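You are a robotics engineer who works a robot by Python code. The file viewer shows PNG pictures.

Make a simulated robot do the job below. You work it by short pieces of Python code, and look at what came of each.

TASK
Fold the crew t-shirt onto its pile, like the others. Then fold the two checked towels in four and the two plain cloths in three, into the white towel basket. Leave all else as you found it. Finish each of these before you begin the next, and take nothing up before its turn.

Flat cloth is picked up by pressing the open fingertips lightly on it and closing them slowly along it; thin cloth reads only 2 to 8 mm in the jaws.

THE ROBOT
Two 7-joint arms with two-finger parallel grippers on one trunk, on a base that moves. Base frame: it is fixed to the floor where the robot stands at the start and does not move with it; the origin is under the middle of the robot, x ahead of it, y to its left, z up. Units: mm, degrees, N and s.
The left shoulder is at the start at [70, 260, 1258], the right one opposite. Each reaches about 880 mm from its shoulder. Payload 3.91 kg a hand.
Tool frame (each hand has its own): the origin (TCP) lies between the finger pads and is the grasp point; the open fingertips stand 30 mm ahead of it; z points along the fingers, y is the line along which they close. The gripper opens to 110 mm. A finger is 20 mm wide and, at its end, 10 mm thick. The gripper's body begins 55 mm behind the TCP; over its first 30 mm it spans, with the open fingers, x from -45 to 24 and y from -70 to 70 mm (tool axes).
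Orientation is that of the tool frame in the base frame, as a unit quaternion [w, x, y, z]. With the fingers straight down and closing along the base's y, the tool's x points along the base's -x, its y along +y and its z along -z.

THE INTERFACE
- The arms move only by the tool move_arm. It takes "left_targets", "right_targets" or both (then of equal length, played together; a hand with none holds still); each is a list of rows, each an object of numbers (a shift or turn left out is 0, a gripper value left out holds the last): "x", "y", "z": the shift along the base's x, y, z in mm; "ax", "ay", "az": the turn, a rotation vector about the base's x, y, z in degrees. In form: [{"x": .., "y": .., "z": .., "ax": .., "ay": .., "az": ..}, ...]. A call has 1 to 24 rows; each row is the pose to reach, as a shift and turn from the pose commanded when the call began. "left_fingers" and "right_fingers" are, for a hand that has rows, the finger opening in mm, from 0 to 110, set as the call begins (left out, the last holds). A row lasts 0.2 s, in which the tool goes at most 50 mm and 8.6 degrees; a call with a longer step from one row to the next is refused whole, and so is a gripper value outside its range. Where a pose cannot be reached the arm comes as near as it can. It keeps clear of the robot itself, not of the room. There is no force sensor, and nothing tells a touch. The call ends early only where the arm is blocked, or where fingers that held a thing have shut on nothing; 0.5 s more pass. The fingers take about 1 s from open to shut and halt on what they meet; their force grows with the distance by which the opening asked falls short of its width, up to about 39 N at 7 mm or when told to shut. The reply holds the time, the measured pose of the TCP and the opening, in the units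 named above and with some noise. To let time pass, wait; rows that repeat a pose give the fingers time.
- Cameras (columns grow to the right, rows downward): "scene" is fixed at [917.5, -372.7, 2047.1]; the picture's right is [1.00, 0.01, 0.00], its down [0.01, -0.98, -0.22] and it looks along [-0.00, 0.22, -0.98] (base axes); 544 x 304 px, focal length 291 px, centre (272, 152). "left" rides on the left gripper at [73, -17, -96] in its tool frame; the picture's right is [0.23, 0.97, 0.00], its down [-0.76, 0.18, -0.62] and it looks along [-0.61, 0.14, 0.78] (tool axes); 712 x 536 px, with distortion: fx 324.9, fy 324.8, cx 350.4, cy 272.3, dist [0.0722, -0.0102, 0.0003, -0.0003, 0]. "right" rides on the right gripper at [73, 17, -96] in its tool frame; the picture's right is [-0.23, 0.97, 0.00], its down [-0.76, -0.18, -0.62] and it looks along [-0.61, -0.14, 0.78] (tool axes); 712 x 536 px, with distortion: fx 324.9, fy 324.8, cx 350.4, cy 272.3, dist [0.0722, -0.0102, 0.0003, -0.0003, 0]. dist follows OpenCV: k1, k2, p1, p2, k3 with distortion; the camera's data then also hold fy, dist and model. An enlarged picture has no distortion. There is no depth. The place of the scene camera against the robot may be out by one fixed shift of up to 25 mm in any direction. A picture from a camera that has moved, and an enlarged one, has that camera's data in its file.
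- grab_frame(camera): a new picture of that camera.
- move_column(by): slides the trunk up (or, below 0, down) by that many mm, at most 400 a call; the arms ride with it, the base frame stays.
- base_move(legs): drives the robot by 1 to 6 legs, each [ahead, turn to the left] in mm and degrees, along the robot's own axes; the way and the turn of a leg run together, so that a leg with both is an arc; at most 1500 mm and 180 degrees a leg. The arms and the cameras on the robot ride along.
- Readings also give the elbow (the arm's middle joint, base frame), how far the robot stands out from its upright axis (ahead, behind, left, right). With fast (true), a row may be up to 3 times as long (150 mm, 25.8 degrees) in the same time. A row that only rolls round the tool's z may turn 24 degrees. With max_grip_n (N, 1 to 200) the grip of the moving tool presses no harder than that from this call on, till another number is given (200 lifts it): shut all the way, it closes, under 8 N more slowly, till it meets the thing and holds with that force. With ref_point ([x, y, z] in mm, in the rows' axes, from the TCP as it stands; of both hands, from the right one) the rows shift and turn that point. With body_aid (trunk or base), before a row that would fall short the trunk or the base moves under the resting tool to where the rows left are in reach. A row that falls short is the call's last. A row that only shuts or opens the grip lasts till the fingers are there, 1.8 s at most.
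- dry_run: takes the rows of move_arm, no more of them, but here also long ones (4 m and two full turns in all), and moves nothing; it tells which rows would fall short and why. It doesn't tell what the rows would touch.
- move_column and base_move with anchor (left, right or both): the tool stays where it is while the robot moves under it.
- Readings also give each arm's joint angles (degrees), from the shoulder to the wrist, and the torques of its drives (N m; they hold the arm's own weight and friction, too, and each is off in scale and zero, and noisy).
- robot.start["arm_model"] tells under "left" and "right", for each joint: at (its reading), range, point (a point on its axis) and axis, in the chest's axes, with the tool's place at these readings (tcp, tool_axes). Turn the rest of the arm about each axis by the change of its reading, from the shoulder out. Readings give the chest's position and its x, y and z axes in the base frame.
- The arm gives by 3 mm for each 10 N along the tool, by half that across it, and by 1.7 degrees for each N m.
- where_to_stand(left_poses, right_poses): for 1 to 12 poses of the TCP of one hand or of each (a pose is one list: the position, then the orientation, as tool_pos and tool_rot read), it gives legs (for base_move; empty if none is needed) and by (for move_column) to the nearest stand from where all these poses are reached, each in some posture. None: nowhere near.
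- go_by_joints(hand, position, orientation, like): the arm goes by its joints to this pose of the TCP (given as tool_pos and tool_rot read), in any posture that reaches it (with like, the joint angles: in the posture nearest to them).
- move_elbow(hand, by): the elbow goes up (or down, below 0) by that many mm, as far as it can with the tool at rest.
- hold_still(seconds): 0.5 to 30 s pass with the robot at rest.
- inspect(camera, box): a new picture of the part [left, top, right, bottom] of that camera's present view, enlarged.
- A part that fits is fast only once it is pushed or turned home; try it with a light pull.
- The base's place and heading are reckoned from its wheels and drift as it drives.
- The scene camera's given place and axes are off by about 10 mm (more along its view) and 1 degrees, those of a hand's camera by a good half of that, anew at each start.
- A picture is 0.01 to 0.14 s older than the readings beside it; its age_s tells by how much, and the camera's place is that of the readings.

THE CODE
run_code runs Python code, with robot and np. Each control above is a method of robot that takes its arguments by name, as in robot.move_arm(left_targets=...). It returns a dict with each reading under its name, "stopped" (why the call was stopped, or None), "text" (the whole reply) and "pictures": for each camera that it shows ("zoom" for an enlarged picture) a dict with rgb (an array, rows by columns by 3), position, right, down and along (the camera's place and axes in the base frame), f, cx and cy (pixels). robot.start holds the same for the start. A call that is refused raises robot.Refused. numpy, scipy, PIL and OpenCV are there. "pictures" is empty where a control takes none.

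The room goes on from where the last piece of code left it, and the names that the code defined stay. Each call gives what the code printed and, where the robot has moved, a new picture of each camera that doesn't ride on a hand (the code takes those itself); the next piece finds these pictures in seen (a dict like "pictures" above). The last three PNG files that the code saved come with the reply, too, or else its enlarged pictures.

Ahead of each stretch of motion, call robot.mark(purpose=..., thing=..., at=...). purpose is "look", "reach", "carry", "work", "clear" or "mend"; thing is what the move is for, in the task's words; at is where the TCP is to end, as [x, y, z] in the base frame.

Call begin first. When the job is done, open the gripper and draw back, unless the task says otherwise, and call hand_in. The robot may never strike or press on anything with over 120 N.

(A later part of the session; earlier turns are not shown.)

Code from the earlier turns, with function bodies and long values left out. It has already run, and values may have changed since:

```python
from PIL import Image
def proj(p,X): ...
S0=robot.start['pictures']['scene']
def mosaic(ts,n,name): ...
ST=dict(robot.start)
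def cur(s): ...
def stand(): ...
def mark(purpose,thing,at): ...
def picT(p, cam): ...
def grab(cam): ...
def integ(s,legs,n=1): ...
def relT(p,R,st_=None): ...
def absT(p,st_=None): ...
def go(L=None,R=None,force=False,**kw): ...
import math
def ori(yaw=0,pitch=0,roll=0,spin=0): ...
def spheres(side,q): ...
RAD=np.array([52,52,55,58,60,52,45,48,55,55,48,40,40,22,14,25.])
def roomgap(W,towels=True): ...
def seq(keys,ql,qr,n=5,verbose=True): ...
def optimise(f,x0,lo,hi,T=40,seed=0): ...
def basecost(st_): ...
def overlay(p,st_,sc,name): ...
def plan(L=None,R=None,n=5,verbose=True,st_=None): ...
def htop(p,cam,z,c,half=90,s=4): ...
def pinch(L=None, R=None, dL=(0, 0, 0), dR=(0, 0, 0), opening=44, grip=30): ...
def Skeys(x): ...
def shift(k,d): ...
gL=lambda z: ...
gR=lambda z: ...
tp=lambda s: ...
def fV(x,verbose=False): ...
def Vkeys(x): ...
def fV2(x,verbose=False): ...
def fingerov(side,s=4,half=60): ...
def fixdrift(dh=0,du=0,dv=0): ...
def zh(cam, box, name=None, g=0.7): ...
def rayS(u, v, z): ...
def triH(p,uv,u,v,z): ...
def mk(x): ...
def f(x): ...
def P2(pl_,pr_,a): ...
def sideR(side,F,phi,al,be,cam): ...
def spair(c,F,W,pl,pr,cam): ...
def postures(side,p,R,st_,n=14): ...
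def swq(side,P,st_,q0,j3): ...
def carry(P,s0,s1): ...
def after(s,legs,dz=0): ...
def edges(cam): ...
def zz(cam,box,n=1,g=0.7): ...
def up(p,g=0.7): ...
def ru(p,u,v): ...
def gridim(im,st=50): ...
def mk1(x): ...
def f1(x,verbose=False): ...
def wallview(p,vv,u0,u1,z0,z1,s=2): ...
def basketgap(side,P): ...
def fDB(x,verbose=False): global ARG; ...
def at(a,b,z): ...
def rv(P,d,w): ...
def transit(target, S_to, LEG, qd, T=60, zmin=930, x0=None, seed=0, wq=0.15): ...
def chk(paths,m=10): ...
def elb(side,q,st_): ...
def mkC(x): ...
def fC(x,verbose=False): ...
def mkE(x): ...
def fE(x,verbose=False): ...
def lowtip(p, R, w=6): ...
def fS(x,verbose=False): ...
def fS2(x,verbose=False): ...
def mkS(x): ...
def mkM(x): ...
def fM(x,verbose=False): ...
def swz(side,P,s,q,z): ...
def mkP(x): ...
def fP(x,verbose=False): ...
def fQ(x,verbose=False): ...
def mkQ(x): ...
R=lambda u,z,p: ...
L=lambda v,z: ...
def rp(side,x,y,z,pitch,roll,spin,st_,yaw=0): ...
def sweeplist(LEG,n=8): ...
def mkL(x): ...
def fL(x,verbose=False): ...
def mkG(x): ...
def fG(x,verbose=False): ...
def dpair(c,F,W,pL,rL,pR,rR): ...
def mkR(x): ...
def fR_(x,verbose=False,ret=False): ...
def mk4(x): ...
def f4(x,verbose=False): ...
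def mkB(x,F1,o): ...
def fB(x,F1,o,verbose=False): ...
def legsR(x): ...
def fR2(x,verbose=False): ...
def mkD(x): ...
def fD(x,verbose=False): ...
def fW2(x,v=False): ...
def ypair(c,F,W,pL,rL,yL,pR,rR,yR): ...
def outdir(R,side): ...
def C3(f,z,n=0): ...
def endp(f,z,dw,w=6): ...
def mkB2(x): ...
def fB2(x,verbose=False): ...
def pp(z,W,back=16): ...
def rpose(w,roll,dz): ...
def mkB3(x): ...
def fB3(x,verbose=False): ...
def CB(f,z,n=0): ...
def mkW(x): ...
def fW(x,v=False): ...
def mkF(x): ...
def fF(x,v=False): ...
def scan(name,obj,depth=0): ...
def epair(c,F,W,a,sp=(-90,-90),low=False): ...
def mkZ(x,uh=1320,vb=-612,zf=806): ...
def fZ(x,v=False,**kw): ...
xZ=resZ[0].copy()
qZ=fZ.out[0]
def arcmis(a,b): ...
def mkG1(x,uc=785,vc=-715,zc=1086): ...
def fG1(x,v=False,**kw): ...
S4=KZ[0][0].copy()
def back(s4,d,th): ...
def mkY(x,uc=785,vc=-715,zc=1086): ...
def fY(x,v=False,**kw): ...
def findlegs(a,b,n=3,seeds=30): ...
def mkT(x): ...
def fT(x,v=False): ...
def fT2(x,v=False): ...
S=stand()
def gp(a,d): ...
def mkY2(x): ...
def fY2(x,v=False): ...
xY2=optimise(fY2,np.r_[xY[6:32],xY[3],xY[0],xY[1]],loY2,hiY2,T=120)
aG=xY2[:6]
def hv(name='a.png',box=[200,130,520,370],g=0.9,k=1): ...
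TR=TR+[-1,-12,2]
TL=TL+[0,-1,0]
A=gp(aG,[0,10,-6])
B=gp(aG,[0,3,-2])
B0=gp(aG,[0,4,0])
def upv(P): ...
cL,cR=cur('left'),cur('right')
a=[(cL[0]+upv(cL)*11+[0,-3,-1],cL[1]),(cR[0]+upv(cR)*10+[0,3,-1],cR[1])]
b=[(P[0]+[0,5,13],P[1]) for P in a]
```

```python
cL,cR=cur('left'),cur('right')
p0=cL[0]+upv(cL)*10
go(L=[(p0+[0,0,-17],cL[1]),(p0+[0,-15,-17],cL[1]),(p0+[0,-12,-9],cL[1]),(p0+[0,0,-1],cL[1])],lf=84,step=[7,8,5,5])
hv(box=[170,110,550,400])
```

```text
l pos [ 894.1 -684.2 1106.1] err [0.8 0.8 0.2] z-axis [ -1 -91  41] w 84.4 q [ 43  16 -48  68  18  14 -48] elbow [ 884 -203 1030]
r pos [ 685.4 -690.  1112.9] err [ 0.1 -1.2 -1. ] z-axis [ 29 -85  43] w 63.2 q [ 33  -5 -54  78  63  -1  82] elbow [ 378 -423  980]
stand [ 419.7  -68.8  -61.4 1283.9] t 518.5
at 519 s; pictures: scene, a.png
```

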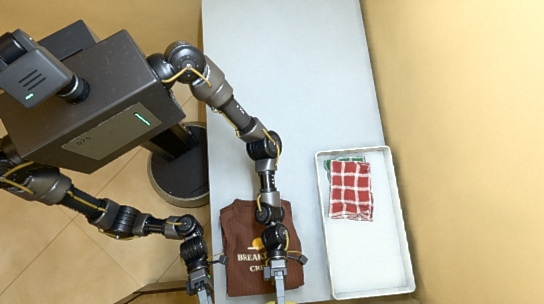

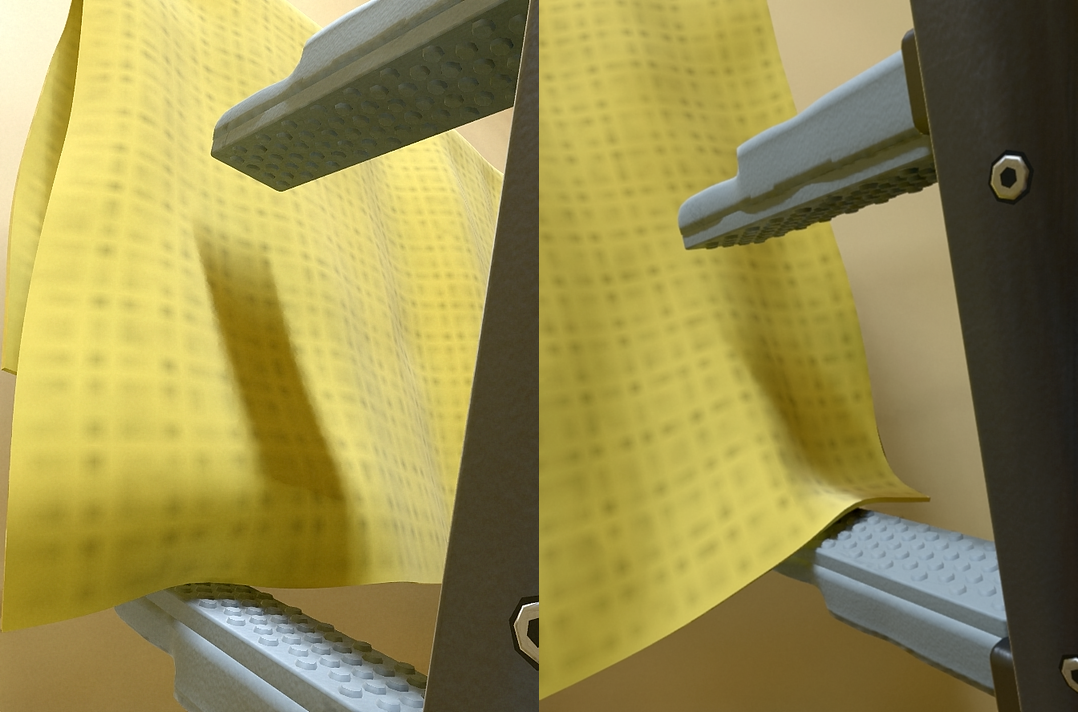

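```python
cL,cR=cur('left'),cur('right')
def low(P,w): return P[0]-upv(P)*w/2
lL=low(cL,84);lR=low(cR,63)
def at_(l,P,w,d): return (l+np.array(d)+upv(P)*w/2,P[1])
go(L=[at_(lL,cL,84,[0,16,2])],R=[at_(lR,cR,63,[0,8,2])],step=6,quiet=True)
go(L=[at_(lL,cL,w,[0,18,3]) for w in (68,48,30,30)],R=[at_(lR,cR,w,[0,9,3]) for w in (48,32,30,30)],lf=30,rf=30,step=20)
hv(box=[200,130,520,370])
```

```text
l pos [ 893.5 -677.5 1084.6] err [0.3 0.5 0.3] z-axis [ -1 -91  41] w 42.6 q [ 42  16 -48  66  19  17 -49] elbow [ 878 -197 1022]
r pos [ 685.8 -689.2 1101.8] err [ 0.5 -1.8 -0.4] z-axis [ 29 -85  43] w 30.4 q [ 33  -5 -54  76  63   0  84] elbow [ 376 -421  979]
stand [ 419.7  -68.8  -61.4 1284.7] t 522.3
at 523 s; pictures: scene, a.png
```

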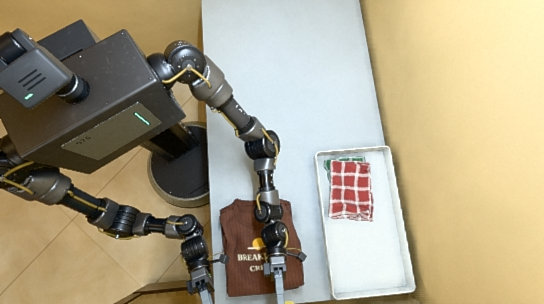

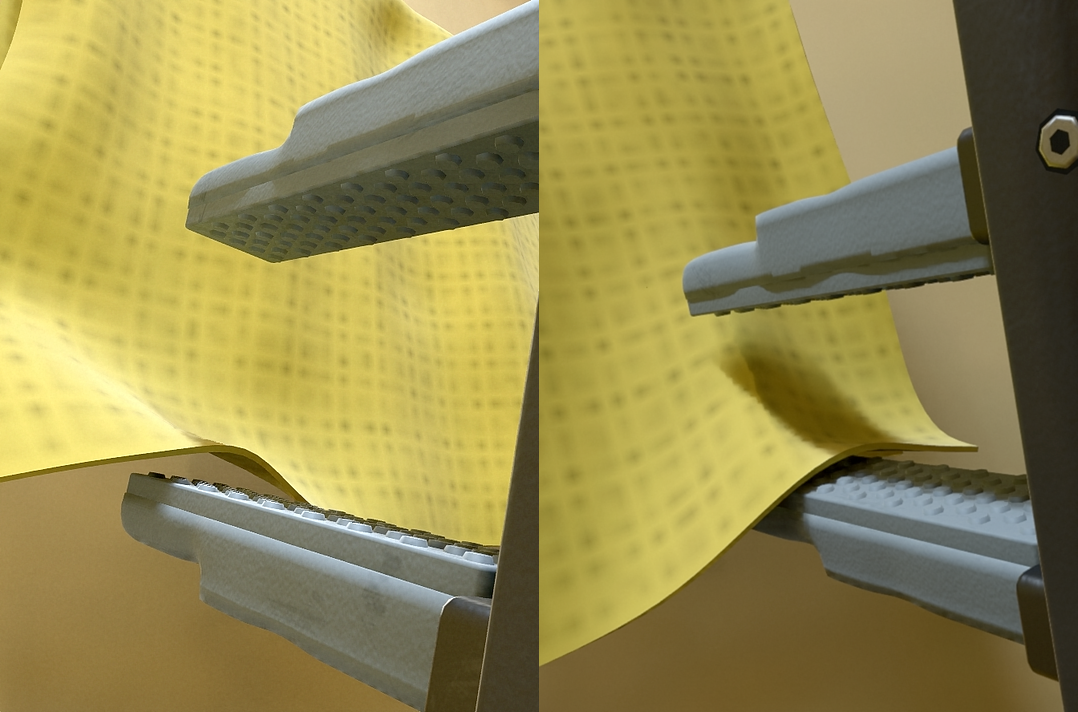

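```python
go(L=[at_(lL,cL,w,[0,v,4]) for w,v in ((24,14),(12,12),(4,12),(4,12))],R=[at_(lR,cR,w,[0,v,4]) for w,v in ((24,7),(12,6),(4,6),(4,6))],lf=0,rf=0,step=20,max_grip_n=25)
hv(box=[230,170,490,365])
```

```text
l pos [ 893.2 -688.9 1072.9] err [ 0.1  0.5 -0.5] z-axis [ -1 -91  41] w 2.1 q [ 43  14 -48  61  19  20 -48] elbow [ 868 -209 1024]
r pos [ 685.6 -697.2 1090.9] err [ 0.3 -0.9 -0.7] z-axis [ 29 -85  43] w 2.1 q [ 33  -5 -54  73  62   2  87] elbow [ 377 -421  979]
stand [ 419.7  -68.8  -61.4 1284.6] t 524.6
at 525 s; pictures: scene, a.png
```

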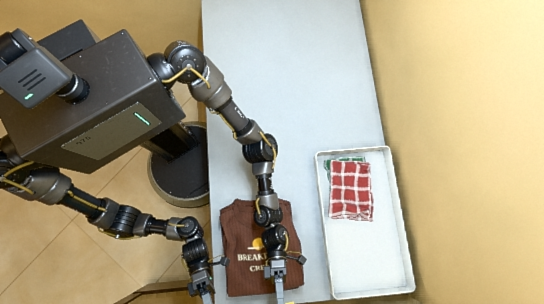

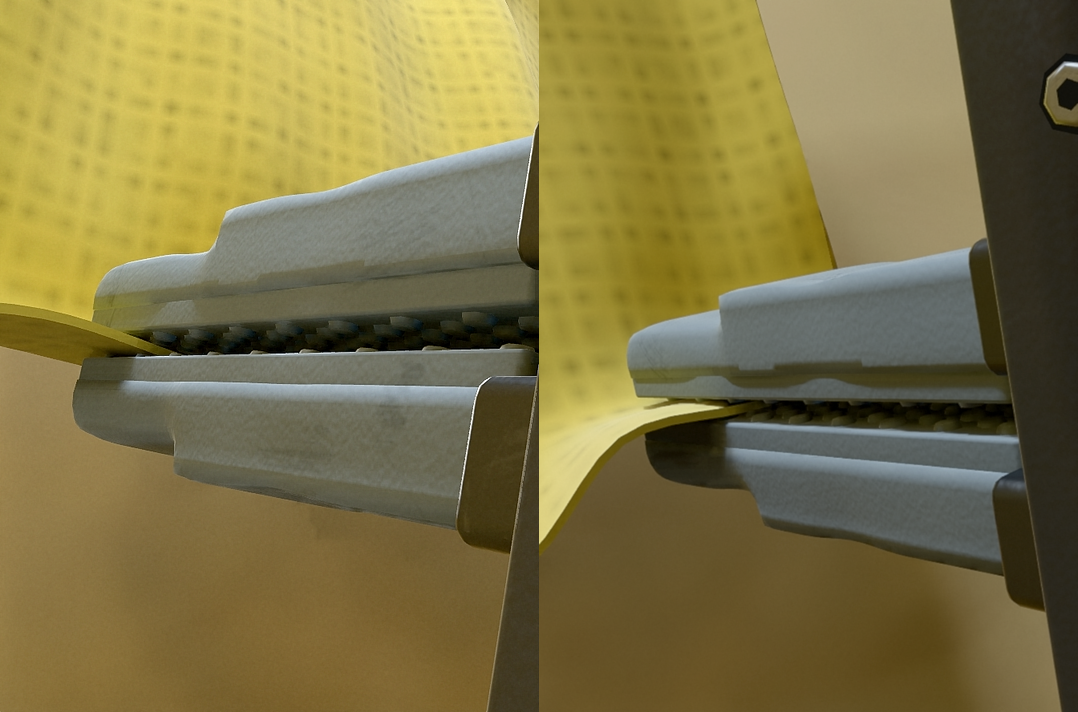

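```python
qa=np.array(ST['left_joint angles']),np.array(ST['right_joint angles']);WY=200;NEU=(-5,12)
def dev(X):
    X=np.array(X).reshape(-1,6);d=[]
    for a in X:
        for i in (0,1):
            p,r,y=a[3*i:3*i+3];e=(ori(y,p,r-NEU[i],0))[:,1];d.append(math.degrees(math.acos(min(1,abs(e[1])))))
    return np.array(d).reshape(-1,2)
def mkY3(x):
    X=np.array(x[:24]).reshape(4,6);LG=[(x[27],x[28])];s4=after(S,LG);uc=794
    P2=epair((uc+x[24],x[25],1565),-90+x[26],WY,X[2])
    return [(S,cur('left'),cur('right')),(S,*epair((uc,-630,1160),-90,WY,X[0])),(S,*epair((uc+x[24]*0.4,-605,1340),-90+0.3*x[26],WY,X[1])),(S,*P2),(s4,*(carry(P,S,s4) for P in P2)),(s4,*epair((1325,-612,1290),0,WY,X[3]))]
def fY3(x,v=False):
    K=mkY3(x);X=np.array(x[:24]).reshape(4,6);s4=K[-1][0]
    c,out=seq(K[:4],*qa,n=3,verbose=v)
    ql,qr=out[-1];a,b=spheres('left',ql),spheres('right',qr)
    tr=[np.r_[t,S[3]] for t in integ(S[:3],[(x[27],x[28])],3)]
    g=min(min(roomgap(absT(a,t)),roomgap(absT(b,t))) for t in tr[:2]);c+=max(0,45-g)+sum(basecost(t) for t in tr)
    c2,o2=seq(K[4:],ql,qr,n=4,verbose=v);out+=o2;d=dev(X)
    if v: print('sweep',round(g),np.round(d).tolist(),[np.round(elb('right',a[1],k[0])).tolist() for a,k in zip(out,K)]);fY3.out=out
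    c+=c2+sum(3*max(0,-6-q[1]) for a in out for q in a)+0.03*abs(x[24])+0.1*abs(x[26])+0.1*np.abs(s4[:2]-S4[:2]).sum()+0.6*abs(s4[2]-S4[2])
    c+=0.1*(np.abs(o2[-1][0]-qZ[0])[[2,6]].sum()+np.abs(o2[-1][1]-qZ[1])[[2,6]].sum())
    return c+(0.08*d+0.012*d**2).sum()+0.03*np.abs(X[3,[0,3]]-40).sum()+0.03*np.abs(X[:3,[0,3]]-100).sum()
lo=[70,-35,-35]*6+[30,-35,-35]*2+[-60,-630,-10,200,25];hi=[140,35,35]*8+[150,-520,45,350,60]
x0=np.r_[[110,-5,0,122,14,0],[105,-10,-5,128,12,4],[105,-15,0,125,8,4],[80,-12,-8,62,-5,0],xY2[24:]]
xY3=optimise(fY3,x0,lo,hi,T=120);print(np.round(xY3).astype(int).tolist());fY3(xY3,True);KY=mkY3(xY3)
go(L=[k[1] for k in KY[1:4]],R=[k[2] for k in KY[1:4]],dry=True);
```

```text
evals 7187 cost 27.0
[108, -1, -3, 117, 23, -5, 103, 1, -6, 127, 6, 12, 108, -3, 0, 121, 8, 6, 75, -3, -5, 49, -1, -6, 7, -630, 22, 276, 44]
[ 420  -69  -61 1284] L [ 43  13 -48  60  19  20 -49] R [ 33  -5 -54  73  62   2  87] {'gap': 99, 'trunk': 38, 'cam': 106, 'room': 37, 'lim': 18, 'j4': 60} err 0 jump 0
[ 420  -69  -61 1284] L [ 40  32 -47  95  11  -2 -43] R [ 29  -6 -61  95  69  -5  65] {'gap': 102, 'trunk': 30, 'cam': 106, 'room': 60, 'lim': 15, 'j4': 74} err 0 jump 13
[ 420  -69  -61 1284] L [ 58  40 -42 115  -8 -35 -24] R [ 43  -6 -58 107  62 -15  63] {'gap': 112, 'trunk': 36, 'cam': 80, 'room': 82, 'lim': 17, 'j4': 100} err 0 jump 12
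[ 420  -69  -61 1284] L [ 88  27 -39 106 -29 -63 -15] R [ 72  -6 -37 101  38 -50  81] {'gap': 98, 'trunk': 41, 'cam': 49, 'room': 98, 'lim': 16, 'j4': 100} err 0 jump 13
[ 627 -240  -18 1284] L [ 88  27 -39 106 -29 -63 -15] R [ 72  -6 -37 101  38 -50  81] {'gap': 98, 'trunk': 52, 'cam': 49, 'room': 71, 'lim': 17, 'j4': 100} err 0 jump 0
[ 627 -240  -18 1284] L [ 82  -6 -61  75 -20 -91  -5] R [ 73  -4   7  72   4 -96  74] {'gap': 70, 'trunk': 50, 'cam': 12, 'room': 48, 'lim': 14, 'j4': 72} err 0 jump 17
sweep 47 [[1.0, 7.0], [1.0, 9.0], [2.0, 4.0], [4.0, 18.0]] [[378.0, -420.0, 979.0], [375.0, -396.0, 966.0], [410.0, -459.0, 1023.0], [449.0, -546.0, 1192.0], [979.0, -565.0, 1192.0], [975.0, -597.0, 1203.0]]
left q min [ 40.  20. -48.  74. -29. -63. -48.] max [ 87.  40. -39. 115.  17.  11. -15.] end [ 87.  27. -39. 106. -29. -63. -15.] elbow [ 899. -235. 1024.] [1010. -117. 1293.]
right q min [ 29.  -7. -61.  81.  38. -50.  62.] max [ 72.  -4. -38. 109.  69.  -1.  81.] end [ 72.  -6. -38. 101.  38. -50.  81.] elbow [ 372. -546.  966.] [ 449. -396. 1192.]
14 rows; every row is in reach
at 525 s; pictures: scene
```

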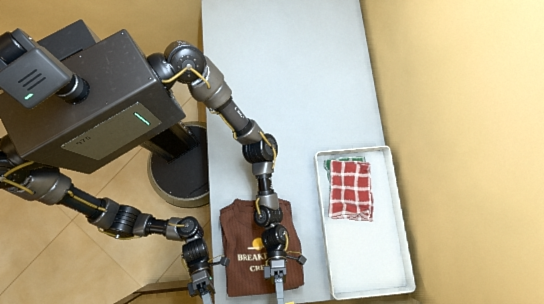

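```python
mark('carry','yellow plain cloth',KY[-1][2][0])
go(L=[k[1] for k in KY[1:3]],R=[k[2] for k in KY[1:3]],step=30,astep=7)
hv(box=[0,0,712,536])
```

```text
l pos [ 895.7 -563.  1333.5] err [0.3 0.9 0.1] z-axis [  2 -98  22] w 1.8 q [ 58  40 -42 115  -8 -35 -23] elbow [1011 -133 1144]
r pos [ 686.  -596.6 1321.8] err [-0.5 -1.3 -0.4] z-axis [ 37 -71  59] w 2.1 q [ 43  -6 -58 107  62 -15  63] elbow [ 408 -461 1024]
stand [ 419.7  -68.8  -61.4 1283.7] t 527.9
at 528 s; pictures: scene, a.png
```

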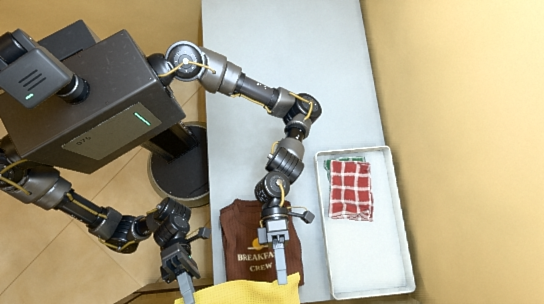

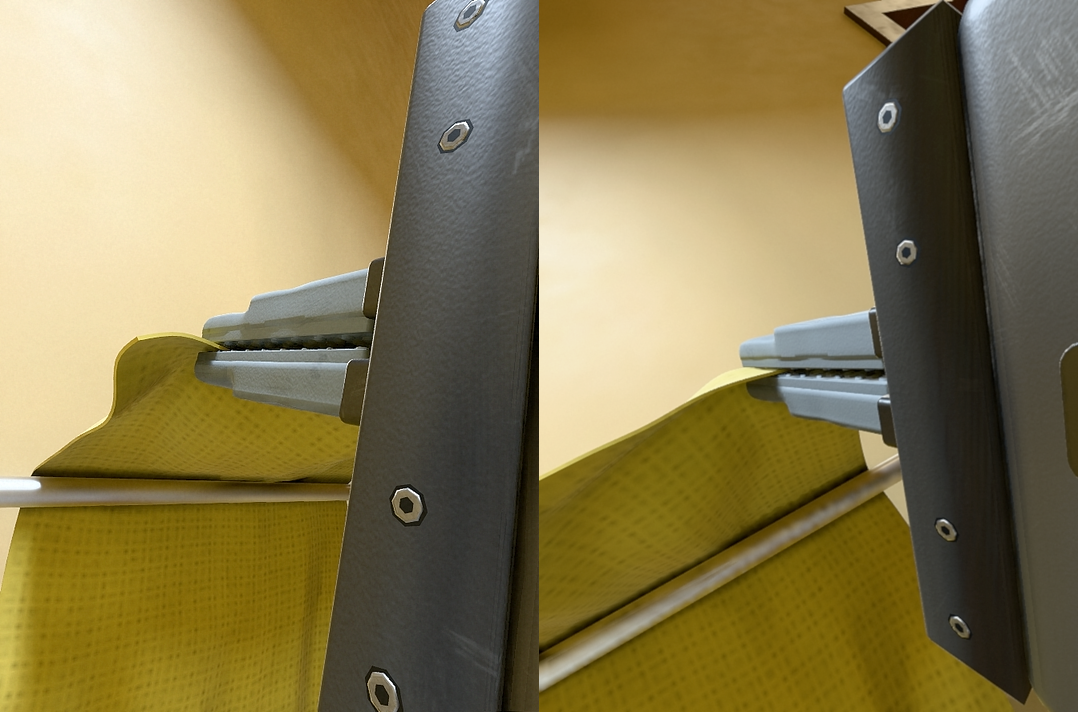

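```python
a=xY3[12:18]
P2=epair((805,-575,1610),-70,WY+1,a)
plan(L=[P2[0]],R=[P2[1]])
go(L=[P2[0]],R=[P2[1]],step=30,astep=7)
hv(box=[0,0,712,536])
```

```text
[ 420  -69  -61 1284] L [ 58  40 -42 115  -8 -35 -24] R [ 43  -6 -58 107  63 -15  63] {'gap': 115, 'trunk': 38, 'cam': 80, 'room': 101, 'lim': 17, 'j4': 107} err 0 jump 0
[ 420  -69  -61 1284] L [ 98  33 -38 107 -54 -56  10] R [ 77 -18 -36 101  56 -53  57] {'gap': 99, 'trunk': 28, 'cam': 60, 'room': 123, 'lim': 4, 'j4': 100} err 0 jump 11
l pos [ 891.1 -512.5 1600.5] err [-0.3  0.7 -0.3] z-axis [ 27 -91  30] w 1.8 q [ 98  33 -38 108 -55 -56  12] elbow [1002 -195 1357]
r pos [ 695.1 -589.1 1593.5] err [-0.3 -0.7 -1.3] z-axis [ 51 -70  51] w 2.1 q [ 80 -13 -42 100  59 -56  62] elbow [ 490 -523 1245]
stand [ 419.7  -68.8  -61.4 1285. ] t 532.2
at 533 s; pictures: scene, a.png
```

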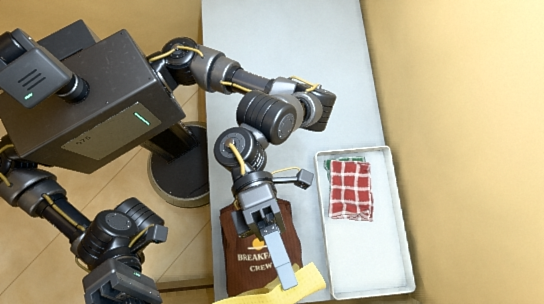

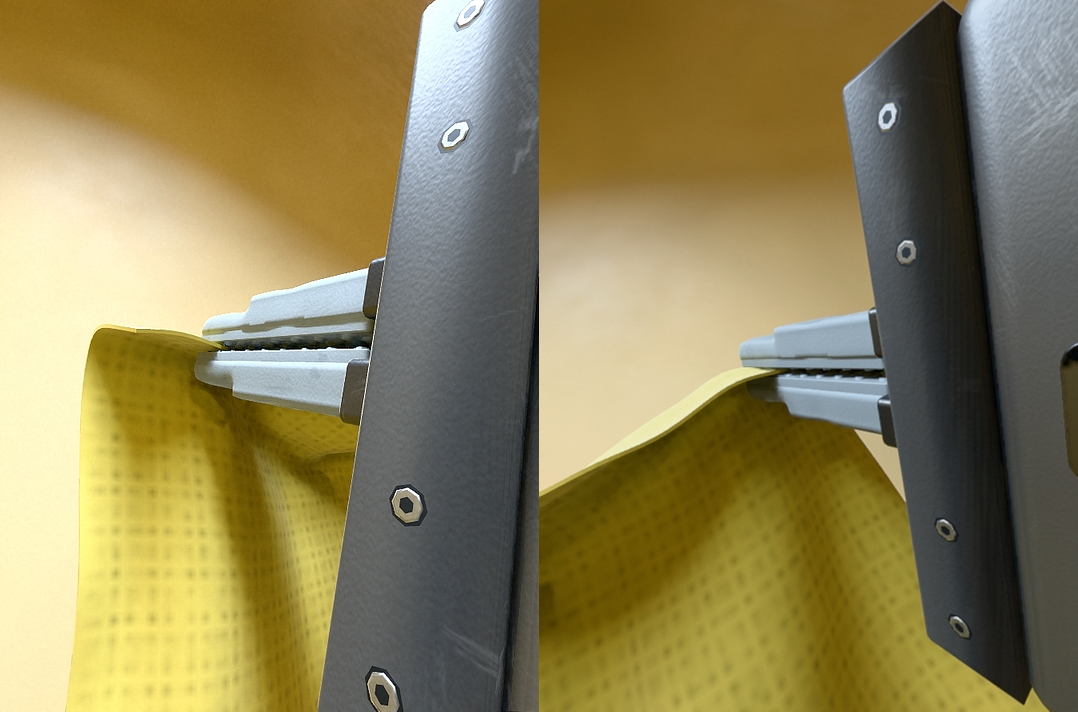

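```python
z=robot.inspect(camera='scene',box=[190,220,350,304])['pictures']['zoom'];Image.fromarray(z['rgb']).resize((1088,608)).save('a.png')
St=picT(S0,'scene');print(proj(St,[[900,-575,1230],[720,-640,1230],[900,-575,1400],[900,-720,1280],[900,-540,1610]]))
YL3=picT(grab('left'),'left');YR3=picT(grab('right'),'right')
mosaic([wallview(YL3,-640,600,1100,1200,1700,1.2),wallview(YR3,-660,500,1000,1200,1700,1.2)],2,'b.png')
```

```text
[[281.1 267.2]
 [211.3 302.3]
 [284.6 281.4]
 [288.3 338.7]
 [290.3 286.9]]
at 536 s; pictures: a.png, b.png
```

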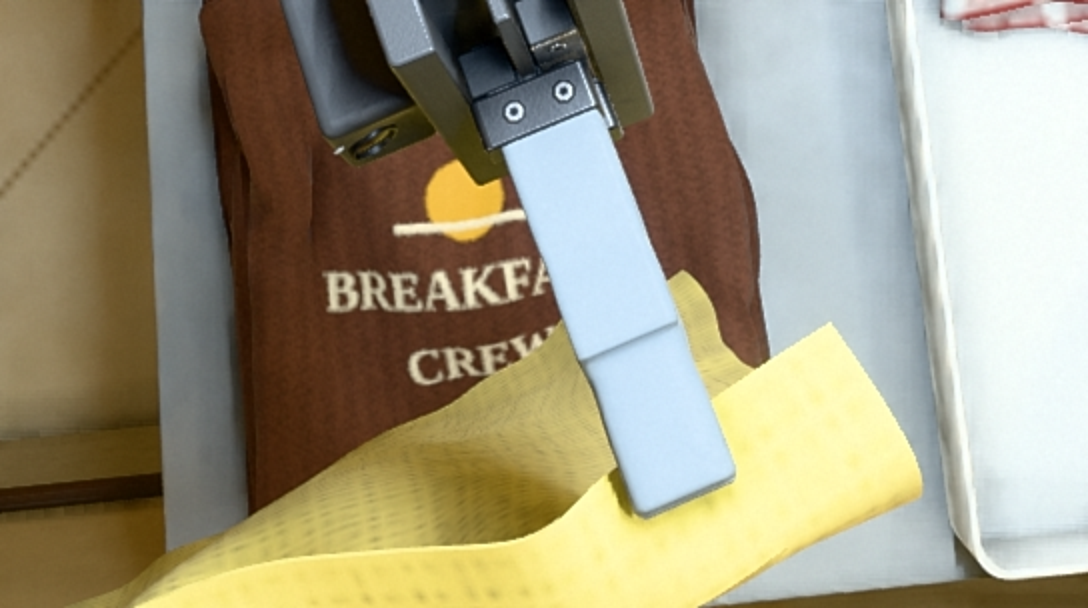

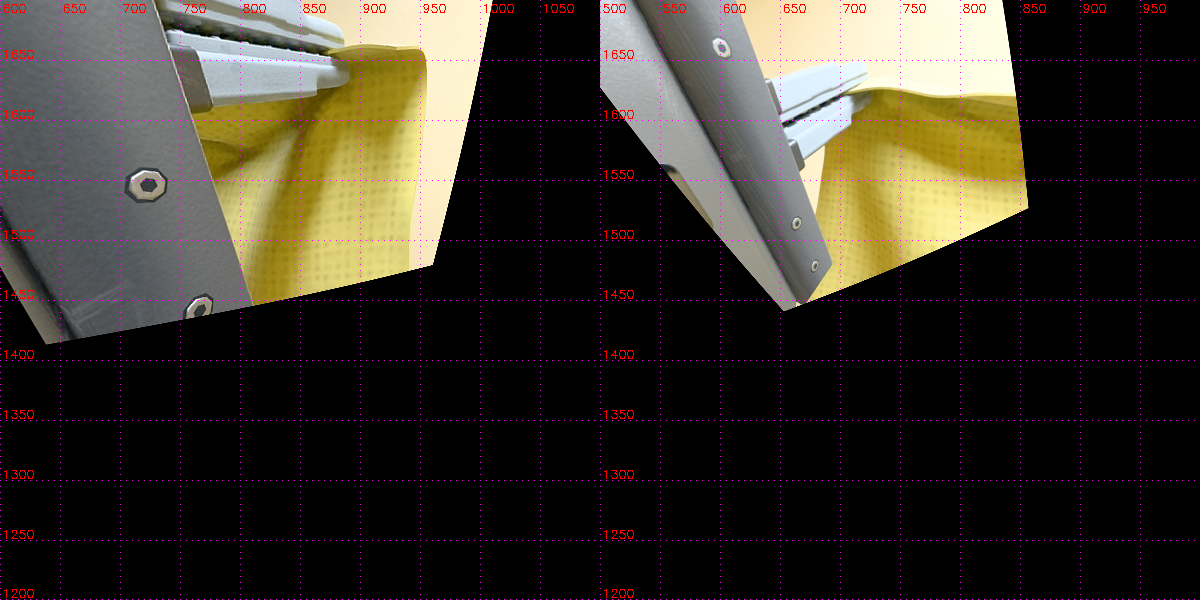

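```python
S=stand();qa=np.array(ST['left_joint angles']),np.array(ST['right_joint angles']);VC=-608;WY=203
ZP=[(1345,1280),(1155,1050),(1330,927),(1212,811)]
def mkZ2(x):
    s4=after(S,[(x[0],x[1])]);s5=s4+[0,0,0,x[2]];X=np.array(x[3:27]).reshape(4,6)
    K0=epair((ZP[0][0],VC,ZP[0][1]+max(0,-x[2]-60)),0,WY,X[0])
    return [(s4,*(carry(cur(s),S,s4) for s in ('left','right'))),(s4,*K0),(s5,*(carry(P,s4,s5) for P in K0))]+[(s5,*epair((u,VC,z),0,WY,a,low=(i==2))) for i,((u,z),a) in enumerate(zip(ZP[1:],X[1:]))]
def fZ2(x,v=False):
    K=mkZ2(x);X=np.array(x[3:27]).reshape(4,6)
    c,out=seq(K,*qa,n=4,verbose=v);d=dev(X)
    g=[min(basketgap('left',k[1]),basketgap('right',k[2])) for k in K[-2:]];c+=3*sum(max(0,13-a) for a in g)
    if v: print('basket',np.round(g),np.round(d).tolist(),[np.round(elb('right',a[1],K[0][0])).tolist() for a in out]);fZ2.out=out
    c+=basecost(K[0][0])+sum(3*max(0,-6-q[1]) for a in out[1:] for q in a)+(3+0.02*abs(x[2]) if abs(x[2])>4 else 0)
    return c+0.08*np.abs(X[:3,[0,3]]-10).sum()+0.1*np.abs(X[3,[0,3]]-35).sum()+(0.08*d+0.008*d**2).sum()
lo=[200,25,-120]+[0,-35,-35]*8;hi=[360,62,100]+[90,35,35]*8
resZ2=[]
for sd,(d,th) in enumerate(((276,44),(305,40))):
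    x0=np.r_[d,th,0,[70,-5,-3,55,0,-4],xZ[12:30]]
    x=optimise(fZ2,x0,lo,hi,T=100,seed=sd);print(np.round(x).astype(int).tolist());fZ2(x,True);resZ2.append(x)
```

```text
evals 4397 cost 69.4
[261, 45, 14, 80, -12, 1, 51, -5, 1, 66, -9, -9, 35, -15, -8, 45, -21, 3, 40, -12, -5, 27, -23, 5, 28, 1, -1]
[ 617 -229  -17 1285] L [ 98  33 -38 107 -54 -56  11] R [ 80 -13 -42 100  59 -56  62] {'gap': 99, 'trunk': 37, 'cam': 60, 'room': 112, 'lim': 9, 'j4': 100} err 0 jump 0
[ 617 -229  -17 1285] L [ 90  -5 -75  68 -37 -78  24] R [ 76  -6  10  63  24 -89  48] {'gap': 63, 'trunk': 44, 'cam': 35, 'room': 54, 'lim': 12, 'j4': 63} err 0 jump 23
[ 617 -229  -17 1299] L [ 90  -5 -75  68 -37 -78  24] R [ 76  -6  10  63  24 -89  48] {'gap': 63, 'trunk': 53, 'cam': 39, 'room': 54, 'lim': 16, 'j4': 63} err 0 jump 0
[ 617 -229  -17 1299] L [ 62  -6 -79  92 -42 -99  34] R [  39   20  -28  106   37 -107   75] {'gap': 61, 'trunk': 43, 'cam': 22, 'room': 35, 'lim': 8, 'j4': 77} err 0 jump 15
[ 617 -229  -17 1299] L [ 68  -6 -84  48 -29 -45  31] R [ 48  -6   3  52  19 -58  62] {'gap': 50, 'trunk': 46, 'cam': 38, 'room': 69, 'lim': 17, 'j4': 47} err 0 jump 17
[ 617 -229  -17 1299] L [ 56  -5 -78  54 -35 -46  39] R [ 36  -6  22  64   3 -74  53] {'gap': 81, 'trunk': 43, 'cam': 61, 'room': 37, 'lim': 17, 'j4': 50} err 0 jump 5
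basket [56. 13.] [[6.0, 16.0], [12.0, 32.0], [14.0, 27.0], [16.0, 11.0]] [[986.0, -501.0, 1247.0], [975.0, -573.0, 1222.0], [975.0, -573.0, 1222.0], [813.0, -679.0, 1022.0], [908.0, -550.0, 1058.0], [848.0, -544.0, 995.0]]
evals 4299 cost 66.0
[273, 46, -2, 88, -15, 7, 53, -9, 7, 67, 0, -19, 40, -13, -13, 49, -29, 16, 29, 5, -8, 29, -22, 5, 19, 6, -13]
[ 628 -234  -16 1285] L [ 98  33 -38 107 -54 -56  11] R [ 80 -13 -42 100  59 -56  62] {'gap': 99, 'trunk': 37, 'cam': 60, 'room': 102, 'lim': 9, 'j4': 100} err 0 jump 0
[ 628 -234  -16 1285] L [ 92  -6 -86  70 -25 -83  22] R [ 72  -5  10  72  25 -91  44] {'gap': 49, 'trunk': 45, 'cam': 29, 'room': 53, 'lim': 12, 'j4': 70} err 0 jump 19
[ 628 -234  -16 1283] L [ 92  -6 -86  70 -25 -83  22] R [ 72  -5  10  72  25 -91  44] {'gap': 49, 'trunk': 50, 'cam': 33, 'room': 53, 'lim': 17, 'j4': 70} err 0 jump 0
[ 628 -234  -16 1283] L [ 62  -6 -81  96 -31 -99  20] R [  38   25  -31  113   36 -107   86] {'gap': 60, 'trunk': 44, 'cam': 11, 'room': 36, 'lim': 8, 'j4': 80} err 0 jump 14
[ 628 -234  -16 1283] L [ 65  -5 -85  55 -18 -57  30] R [ 57  -6  20  46  21 -73  49] {'gap': 60, 'trunk': 45, 'cam': 26, 'room': 35, 'lim': 14, 'j4': 45} err 0 jump 23
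[ 628 -234  -16 1283] L [ 53  -5 -72  60 -35 -54  33] R [ 39  -5  16  63  28 -82  47] {'gap': 101, 'trunk': 41, 'cam': 48, 'room': 35, 'lim': 17, 'j4': 51} err 0 jump 6
basket [58. 13.] [[4.0, 16.0], [14.0, 35.0], [16.0, 13.0], [16.0, 16.0]] [[1003.0, -497.0, 1247.0], [988.0, -573.0, 1197.0], [988.0, -573.0, 1197.0], [813.0, -706.0, 1024.0], [953.0, -567.0, 1105.0], [882.0, -550.0, 1010.0]]
at 536 s; pictures: none, as the robot has not moved
```

```python
def mkZ2(x):
    s4=after(S,[(x[27],x[28]),(x[0],x[1])],x[2]);X=np.array(x[3:27]).reshape(4,6)
    return [(s4,*(carry(cur(s),S,s4) for s in ('left','right')))]+[(s4,*epair((u,VC,z),0,WY,a,low=(i==3))) for i,((u,z),a) in enumerate(zip(ZP,X))]
def fZ2(x,v=False):
    K=mkZ2(x);X=np.array(x[3:27]).reshape(4,6)
    c,out=seq(K,*qa,n=4,verbose=v);d=dev(X)
    g=[min(basketgap('left',k[1]),basketgap('right',k[2])) for k in K[-2:]];c+=3*sum(max(0,13-a) for a in g)
    if v: print('basket',np.round(g),np.round(d).tolist(),[np.round(elb('right',a[1],K[0][0])).tolist() for a in out]);fZ2.out=out
    c+=basecost(K[0][0])+basecost(after(S,[(x[27],x[28])]))+sum(3*max(0,-6-q[1]) for a in out[1:] for q in a)+0.02*x[27]
    return c+0.08*np.abs(X[:3,[0,3]]-10).sum()+0.1*np.abs(X[3,[0,3]]-35).sum()+(0.08*d+0.008*d**2).sum()
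ZP[0]=(1345,1240)
lo=[100,25,30]+[0,-35,-35]*8+[0,-5];hi=[360,62,110]+[90,35,35]*8+[190,12]
resZ3=[]
for sd in range(2):
    x0=np.r_[165,42,50,(resZ2[1][3:9] if sd else [65,-7,-2,55,0,-4]),(resZ2[1][9:27] if sd else xZ[12:30]),150,4]
    x=optimise(fZ2,x0,lo,hi,T=130,seed=sd);print(np.round(x).astype(int).tolist());fZ2(x,True);resZ3.append(x)
```

```text
evals 6950 cost 61.2
[163, 40, 53, 75, -4, -3, 75, -8, -4, 60, -9, -1, 35, -19, -4, 39, -15, 5, 40, 1, -5, 29, -14, 4, 29, -1, 2, 134, 5]
[ 618 -278  -16 1338] L [ 98  33 -38 107 -54 -56  11] R [ 80 -13 -42 100  59 -56  62] {'gap': 99, 'trunk': 37, 'cam': 60, 'room': 107, 'lim': 9, 'j4': 100} err 0 jump 0
[ 618 -278  -16 1338] L [ 84  -1 -77  74 -48 -82  36] R [ 47  -3  -2  88   0 -60  87] {'gap': 55, 'trunk': 49, 'cam': 36, 'room': 44, 'lim': 16, 'j4': 73} err 0 jump 23
[ 618 -278  -16 1338] L [  51   -6  -66   93  -55 -105   39] R [  33   18  -28  109   14 -103   95] {'gap': 50, 'trunk': 40, 'cam': 18, 'room': 35, 'lim': 9, 'j4': 80} err 0 jump 12
[ 618 -278  -16 1338] L [ 66  -6 -80  44 -36 -47  34] R [ 45  -6  12  53  -2 -59  72] {'gap': 58, 'trunk': 45, 'cam': 36, 'room': 48, 'lim': 16, 'j4': 44} err 0 jump 19
[ 618 -278  -16 1338] L [ 55  -5 -82  52 -37 -51  40] R [ 29  -5  15  65  -8 -67  67] {'gap': 87, 'trunk': 41, 'cam': 75, 'room': 38, 'lim': 17, 'j4': 47} err 0 jump 4
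basket [54. 13.] [[3.0, 24.0], [5.0, 33.0], [8.0, 15.0], [7.0, 12.0]] [[990.0, -544.0, 1299.0], [902.0, -611.0, 1101.0], [798.0, -705.0, 1046.0], [897.0, -595.0, 1091.0], [821.0, -585.0, 1023.0]]
evals 6837 cost 64.2
[176, 41, 44, 79, -13, 7, 71, -29, 18, 63, 12, -24, 32, -7, -21, 37, -22, 12, 48, 1, -1, 29, -16, 4, 28, 1, 2, 99, 4]
[ 607 -259  -17 1329] L [ 98  33 -38 107 -54 -56  11] R [ 80 -13 -42 100  59 -56  62] {'gap': 99, 'trunk': 37, 'cam': 60, 'room': 119, 'lim': 9, 'j4': 100} err 0 jump 0
[ 607 -259  -17 1329] L [ 85  -3 -83  69 -34 -82  30] R [ 50  -3   1  83  -6 -60  83] {'gap': 52, 'trunk': 51, 'cam': 32, 'room': 38, 'lim': 17, 'j4': 69} err 0 jump 23
[ 607 -259  -17 1329] L [  57   -5  -77   90  -43 -103   26] R [  37   12  -19  102   15 -107   98] {'gap': 50, 'trunk': 43, 'cam': 11, 'room': 34, 'lim': 8, 'j4': 77} err 0 jump 13
[ 607 -259  -17 1329] L [ 63  -6 -71  43 -29 -48  27] R [ 45  -6  20  51 -11 -51  68] {'gap': 59, 'trunk': 45, 'cam': 28, 'room': 40, 'lim': 15, 'j4': 42} err 0 jump 19
[ 607 -259  -17 1329] L [ 53  -6 -75  50 -32 -52  30] R [ 34  -3  16  59 -10 -67  67] {'gap': 94, 'trunk': 40, 'cam': 70, 'room': 35, 'lim': 17, 'j4': 45} err 0 jump 4
basket [52. 13.] [[2.0, 24.0], [11.0, 35.0], [13.0, 12.0], [9.0, 11.0]] [[976.0, -531.0, 1290.0], [901.0, -603.0, 1112.0], [814.0, -663.0, 1047.0], [882.0, -585.0, 1083.0], [827.0, -584.0, 1031.0]]
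at 536 s; pictures: none, as the robot has not moved
```

```python
def fZ3(x,v=False):
    X=np.array(x[3:27]).reshape(4,6);d=dev(X)
    return fZ2(x,v)-0.05*np.abs(X[:3,[0,3]]-10).sum()+0.012*(d**2).sum()
hi=[360,62,140]+[100,35,35]*8+[190,12];lo[2]=0
resZ4=[]
for sd in range(2):
    x0=resZ3[0].copy();x0[6:9]=[80,8,-4];x0[12:15]=[(78,8,-3),(55,5,-8)][sd];x0[18:21]=[48,8,-4];x0[0]-=25*sd
    x=optimise(fZ3,x0,lo,hi,T=130,seed=sd);print(np.round(x).astype(int).tolist());fZ3(x,True);resZ4.append(x)
```

```text
evals 6843 cost 53.4
[155, 38, 53, 77, -6, 1, 75, -9, -4, 50, -13, 4, 91, 1, -2, 61, -13, 8, 64, 4, -4, 31, -6, -1, 27, 2, -5, 137, 4]
[ 609 -281  -19 1338] L [ 98  33 -38 107 -54 -56  11] R [ 80 -13 -42 100  59 -56  62] {'gap': 99, 'trunk': 37, 'cam': 60, 'room': 83, 'lim': 9, 'j4': 100} err 0 jump 0
[ 609 -281  -19 1338] L [ 82   3 -76  75 -47 -87  37] R [ 49  -4  -8  82   0 -56  91] {'gap': 50, 'trunk': 47, 'cam': 31, 'room': 35, 'lim': 15, 'j4': 75} err 0 jump 20
[ 609 -281  -19 1338] L [  43   -6  -49   97  -54 -107   27] R [  9   3  10 102 -31 -17 102] {'gap': 59, 'trunk': 39, 'cam': 8, 'room': 31, 'lim': 8, 'j4': 82} err 0 jump 13
[ 609 -281  -19 1338] L [  68   -4 -107   51  -24  -61   49] R [ 39   0   0  49 -20 -24  91] {'gap': 80, 'trunk': 49, 'cam': 30, 'room': 36, 'lim': 18, 'j4': 49} err 0 jump 19
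[ 609 -281  -19 1338] L [ 58  -6 -87  49 -45 -51  48] R [ 35   1  -1  54 -22 -62  98] {'gap': 79, 'trunk': 42, 'cam': 72, 'room': 35, 'lim': 17, 'j4': 48} err 0 jump 11
basket [39. 13.] [[0.0, 24.0], [5.0, 12.0], [4.0, 12.0], [2.0, 12.0]] [[965.0, -569.0, 1299.0], [886.0, -623.0, 1115.0], [663.0, -601.0, 969.0], [837.0, -635.0, 1064.0], [816.0, -638.0, 1047.0]]
evals 6875 cost 50.6
[143, 40, 59, 85, -4, -1, 75, 1, -13, 62, -7, -3, 92, 11, -11, 61, -12, 8, 64, 5, -5, 31, -5, 0, 29, -1, 0, 174, 3]
[ 618 -306  -18 1344] L [ 98  33 -38 107 -54 -56  11] R [ 80 -13 -42 100  59 -56  62] {'gap': 99, 'trunk': 37, 'cam': 60, 'room': 67, 'lim': 9, 'j4': 100} err 0 jump 0
[ 618 -306  -18 1344] L [ 84   6 -89  83 -32 -91  33] R [ 46  -5  -9  87   5 -58  90] {'gap': 51, 'trunk': 46, 'cam': 28, 'room': 35, 'lim': 15, 'j4': 82} err 0 jump 21
[ 618 -306  -18 1344] L [  53    3  -77  102  -33 -107   27] R [  5   3   7 105 -27 -15 100] {'gap': 58, 'trunk': 47, 'cam': 8, 'room': 35, 'lim': 8, 'j4': 90} err 0 jump 15
[ 618 -306  -18 1344] L [  66   -2 -104   56  -20  -66   44] R [ 35  -1  -1  56 -18 -27  93] {'gap': 78, 'trunk': 53, 'cam': 23, 'room': 36, 'lim': 17, 'j4': 55} err 0 jump 17
[ 618 -306  -18 1344] L [ 53  -3 -79  54 -43 -59  41] R [ 30   2  -4  63 -21 -62  97] {'gap': 74, 'trunk': 46, 'cam': 64, 'room': 35, 'lim': 20, 'j4': 54} err 0 jump 10
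basket [40. 13.] [[0.0, 24.0], [4.0, 12.0], [4.0, 12.0], [0.0, 13.0]] [[980.0, -586.0, 1305.0], [893.0, -632.0, 1106.0], [654.0, -615.0, 970.0], [833.0, -644.0, 1050.0], [803.0, -650.0, 1030.0]]
at 536 s; pictures: none, as the robot has not moved
```

```python
xZ4=resZ4[1].copy();fZ3(xZ4,True);KZ=mkZ2(xZ4);qZ=fZ2.out[1];S4=KZ[0][0]
LEG=[(round(xZ4[27]),round(xZ4[28])),(round(xZ4[0]),round(xZ4[1]))];DZ=round(xZ4[2])
tr=[np.r_[t,S[3]] for t in integ(S[:3],LEG,5)];s4a=np.r_[S4[:3],S[3]]
def mkC2(x):
    C=epair(x[:3],x[3],WY,x[4:10])
    return [(S,cur('left'),cur('right')),(S,*C),(S4,*(carry(P,S,S4) for P in C)),KZ[1]]
def fC2(x,v=False):
    K=mkC2(x);c,out=seq(K[:2],*qa,n=4,verbose=v);ql,qr=out[-1];a,b=spheres('left',ql),spheres('right',qr)
    g=min(min(roomgap(absT(a,t)),roomgap(absT(b,t))) for t in tr)
    hem=min(absT(relT(*K[1][2],S)[0],t)[1] for t in tr)
    c2,o2=seq(K[2:],ql,qr,n=4,verbose=v);d=dev(x[4:10])
    if v: print('sweep',round(g),'right hand v',round(hem),d)
    ln=sum(np.linalg.norm(K[i][j][0]-K[i+1][j][0]) for i in (0,2) for j in (1,2))
    return c+c2+1.5*max(0,50-g)+0.3*max(0,-630-hem)+0.15*(np.abs(o2[-1][0]-qZ[0]).sum()+np.abs(o2[-1][1]-qZ[1]).sum())+0.01*ln+(0.08*d+0.012*d**2).sum()+sum(3*max(0,-6-q[1]) for a in out[1:]+o2 for q in a)
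xC3=optimise(fC2,[850,-500,1400,-55,95,-5,0,105,8,0],[700,-620,1320,-80]+[50,-35,-35]*2,[1000,-330,1620,-25]+[130,35,35]*2,T=70);print(np.round(xC3).astype(int).tolist());fC2(xC3,True);KC=mkC2(xC3)
go(L=[KC[1][1]],R=[KC[1][2]],dry=True);
```

```text
[ 618 -306  -18 1344] L [ 98  33 -38 107 -54 -56  11] R [ 80 -13 -42 100  59 -56  62] {'gap': 99, 'trunk': 37, 'cam': 60, 'room': 67, 'lim': 9, 'j4': 100} err 0 jump 0
[ 618 -306  -18 1344] L [ 84   6 -89  83 -32 -91  33] R [ 46  -5  -9  87   5 -58  90] {'gap': 51, 'trunk': 46, 'cam': 28, 'room': 35, 'lim': 15, 'j4': 82} err 0 jump 21
[ 618 -306  -18 1344] L [  53    3  -77  102  -33 -107   27] R [  5   3   7 105 -27 -15 100] {'gap': 58, 'trunk': 47, 'cam': 8, 'room': 35, 'lim': 8, 'j4': 90} err 0 jump 15
[ 618 -306  -18 1344] L [  66   -2 -104   56  -20  -66   44] R [ 35  -1  -1  56 -18 -27  93] {'gap': 78, 'trunk': 53, 'cam': 23, 'room': 36, 'lim': 17, 'j4': 55} err 0 jump 17
[ 618 -306  -18 1344] L [ 53  -3 -79  54 -43 -59  41] R [ 30   2  -4  63 -21 -62  97] {'gap': 74, 'trunk': 46, 'cam': 64, 'room': 35, 'lim': 20, 'j4': 54} err 0 jump 10
basket [40. 13.] [[0.0, 24.0], [4.0, 12.0], [4.0, 12.0], [0.0, 13.0]] [[980.0, -586.0, 1305.0], [893.0, -632.0, 1106.0], [654.0, -615.0, 970.0], [833.0, -644.0, 1050.0], [803.0, -650.0, 1030.0]]
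evals 5372 cost 118.5
[890, -489, 1349, -61, 92, 5, -16, 97, 9, 19]
[ 420  -69  -61 1285] L [ 98  33 -38 107 -54 -56  11] R [ 80 -13 -42 100  59 -56  62] {'gap': 99, 'trunk': 37, 'cam': 60, 'room': 123, 'lim': 9, 'j4': 100} err 0 jump 0
[ 420  -69  -61 1285] L [ 62  61 -28 136 -52 -51  22] R [ 50 -14 -49 113  39 -64  81] {'gap': 112, 'trunk': 25, 'cam': 64, 'room': 136, 'lim': 8, 'j4': 105} err 0 jump 15
[ 618 -306  -18 1344] L [ 62  61 -28 136 -52 -51  22] R [ 50 -14 -49 113  39 -64  81] {'gap': 156, 'trunk': 25, 'cam': 69, 'room': 89, 'lim': 8, 'j4': 113} err 0 jump 0
[ 618 -306  -18 1344] L [ 85   3 -87  79 -54 -90  52] R [ 47  -2 -13  87   3 -59  96] {'gap': 51, 'trunk': 35, 'cam': 38, 'room': 32, 'lim': 12, 'j4': 79} err 0 jump 23
sweep 33 right hand v -654 [[ 5.9 16. ]]
left q min [ 63.  37. -37. 113. -66. -56.  17.] max [ 95.  61. -29. 136. -51. -51.  30.] end [ 63.  61. -29. 136. -51. -51.  22.] elbow [1015. -178. 1220.] [1056.  -13. 1338.]
right q min [ 50. -15. -50. 104.  39. -64.  60.] max [ 77. -14. -44. 113.  62. -58.  81.] end [ 50. -14. -49. 113.  39. -64.  81.] elbow [ 464. -515. 1070.] [ 494. -456. 1223.]
7 rows; every row is in reach
at 536 s; pictures: scene
```

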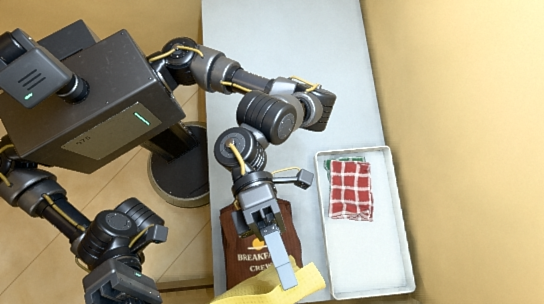

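```python
def gapsplit(q,t):
    W=absT(spheres('right',q),t);box=lambda c,h:(np.linalg.norm(np.maximum(np.abs(W-c)-h,0),axis=1)-RAD).min()
    return box([380,-750,1120],[240,55,155]),box([545,-760,1266],[455,50,10])
def mkAll(y):
    x=y[:29];K=mkZ2(x);s4=K[0][0];C=epair(y[29:32],y[32],WY,y[33:39])
    return [(S,cur('left'),cur('right')),(S,*C),(s4,*(carry(P,S,s4) for P in C))]+K[1:]
def fAll(y,v=False):
    K=mkAll(y);x=y[:29];X=np.array(x[3:27]).reshape(4,6)
    c,out=seq(K[:2],*qa,n=3,verbose=v);ql,qr=out[-1]
    tr=[np.r_[t,S[3]+x[2]] for t in integ(S[:3],[(x[27],x[28]),(x[0],x[1])],3)]
    G=np.array([gapsplit(qr,t) for t in tr]);c+=1.5*max(0,70-G[:,0].min())+1.5*max(0,45-G[:,1].min())
    c2,o2=seq(K[2:],ql,qr,n=4,verbose=v);d=dev(np.r_[y[33:39],X.ravel()]);out=out[1:]+o2
    g=[min(basketgap('left',k[1]),basketgap('right',k[2])) for k in K[-2:]];c+=3*sum(max(0,13-a) for a in g)
    if v: print('sweep',np.round(G).tolist(),'basket',np.round(g),np.round(d).tolist())
    c+=c2+basecost(K[2][0])+sum(3*max(0,-10-q[1]) for a in out[:2] for q in a)+sum(3*max(0,-6-q[1]) for a in out[2:] for q in a)+0.8*max(0,ql[3]-122)
    return c+0.03*np.abs(X[:3,[0,3]]-10).sum()+0.1*np.abs(X[3,[0,3]]-35).sum()+(0.08*d+0.018*d**2).sum()
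loA=lo+[700,-620,1290,-80]+[50,-35,-35]*2;hiA=hi+[1050,-330,1620,-25]+[130,35,35]*2
y0=np.r_[xZ4,xC3];y0[27]=140;y0[0]=160;fAll(y0,True)
yA=optimise(fAll,y0,loA,hiA,T=280);print(np.round(yA).astype(int).tolist());fAll(yA,True);KA=mkAll(yA)
```

```text
[ 420  -69  -61 1285] L [ 98  33 -38 107 -54 -56  11] R [ 80 -13 -42 100  59 -56  62] {'gap': 99, 'trunk': 37, 'cam': 60, 'room': 123, 'lim': 9, 'j4': 100} err 0 jump 0
[ 420  -69  -61 1285] L [ 62  61 -28 136 -52 -51  22] R [ 50 -14 -49 113  39 -64  81] {'gap': 117, 'trunk': 25, 'cam': 65, 'room': 140, 'lim': 8, 'j4': 107} err 0 jump 18
[ 613 -287  -18 1344] L [ 62  61 -28 136 -52 -51  22] R [ 50 -14 -49 113  39 -64  81] {'gap': 156, 'trunk': 25, 'cam': 69, 'room': 108, 'lim': 8, 'j4': 113} err 0 jump 0
[ 613 -287  -18 1344] L [ 87   0 -90  75 -50 -87  51] R [ 48  -1 -10  85  -1 -57  97] {'gap': 51, 'trunk': 36, 'cam': 40, 'room': 31, 'lim': 13, 'j4': 74} err 0 jump 25
[ 613 -287  -18 1344] L [  50   -3  -67   95  -58 -108   41] R [  6   7   5 103 -24 -13 104] {'gap': 58, 'trunk': 46, 'cam': 17, 'room': 23, 'lim': 7, 'j4': 81} err 0 jump 15
[ 613 -287  -18 1344] L [  69   -9 -111   47  -30  -59   58] R [ 37   2  -4  53 -19 -24  97] {'gap': 78, 'trunk': 40, 'cam': 38, 'room': 34, 'lim': 14, 'j4': 46} err 0 jump 18
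[ 613 -287  -18 1344] L [ 61  -9 -94  45 -47 -46  56] R [ 32   5  -6  59 -27 -59 103] {'gap': 74, 'trunk': 35, 'cam': 78, 'room': 28, 'lim': 13, 'j4': 44} err 0 jump 10
sweep [[139.0, 175.0], [100.0, 145.0], [61.0, 117.0], [60.0, 110.0], [95.0, 105.0], [115.0, 108.0]] basket [40. 13.] [[6.0, 16.0], [0.0, 24.0], [4.0, 12.0], [4.0, 12.0], [0.0, 13.0]]
evals 9540 cost 89.4
[177, 39, 58, 81, -4, -4, 76, 1, -13, 58, -10, 2, 91, 11, -14, 45, -9, 1, 66, 4, -6, 30, -5, -11, 30, -2, 0, 130, 6, 891, -513, 1353, -60, 93, 7, -16, 97, 10, 15]
[ 420  -69  -61 1285] L [ 98  33 -38 107 -54 -56  11] R [ 80 -13 -42 100  59 -56  62] {'gap': 99, 'trunk': 37, 'cam': 60, 'room': 123, 'lim': 9, 'j4': 100} err 0 jump 0
[ 420  -69  -61 1285] L [ 65  57 -31 133 -52 -55  20] R [ 51 -14 -46 110  37 -63  81] {'gap': 113, 'trunk': 26, 'cam': 63, 'room': 138, 'lim': 8, 'j4': 106} err 0 jump 17
[ 627 -282  -17 1343] L [ 65  57 -31 133 -52 -55  20] R [ 51 -14 -46 110  37 -63  81] {'gap': 144, 'trunk': 26, 'cam': 63, 'room': 101, 'lim': 9, 'j4': 110} err 0 jump 0
[ 627 -282  -17 1343] L [ 86   1 -86  78 -45 -85  43] R [ 45   0  -7  90  -2 -59  97] {'gap': 56, 'trunk': 38, 'cam': 37, 'room': 37, 'lim': 14, 'j4': 78} err 0 jump 22
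[ 627 -282  -17 1343] L [  49   -5  -66   95  -51 -107   36] R [  3   7   7 108 -22 -17 104] {'gap': 61, 'trunk': 40, 'cam': 14, 'room': 34, 'lim': 8, 'j4': 84} err 0 jump 14
[ 627 -282  -17 1343] L [ 65  -5 -86  49 -34 -54  36] R [ 32   3  -1  60 -18 -25  96] {'gap': 77, 'trunk': 46, 'cam': 30, 'room': 36, 'lim': 18, 'j4': 48} err 0 jump 16
[ 627 -282  -17 1343] L [ 56  -6 -85  51 -41 -49  35] R [ 27   6  -3  66 -25 -61 101] {'gap': 77, 'trunk': 41, 'cam': 71, 'room': 37, 'lim': 17, 'j4': 50} err 0 jump 10
sweep [[138.0, 164.0], [104.0, 142.0], [70.0, 121.0], [76.0, 115.0], [105.0, 112.0], [132.0, 115.0]] basket [38. 13.] [[4.0, 13.0], [3.0, 24.0], [4.0, 15.0], [4.0, 13.0], [11.0, 14.0]]
at 536 s; pictures: none, as the robot has not moved
```

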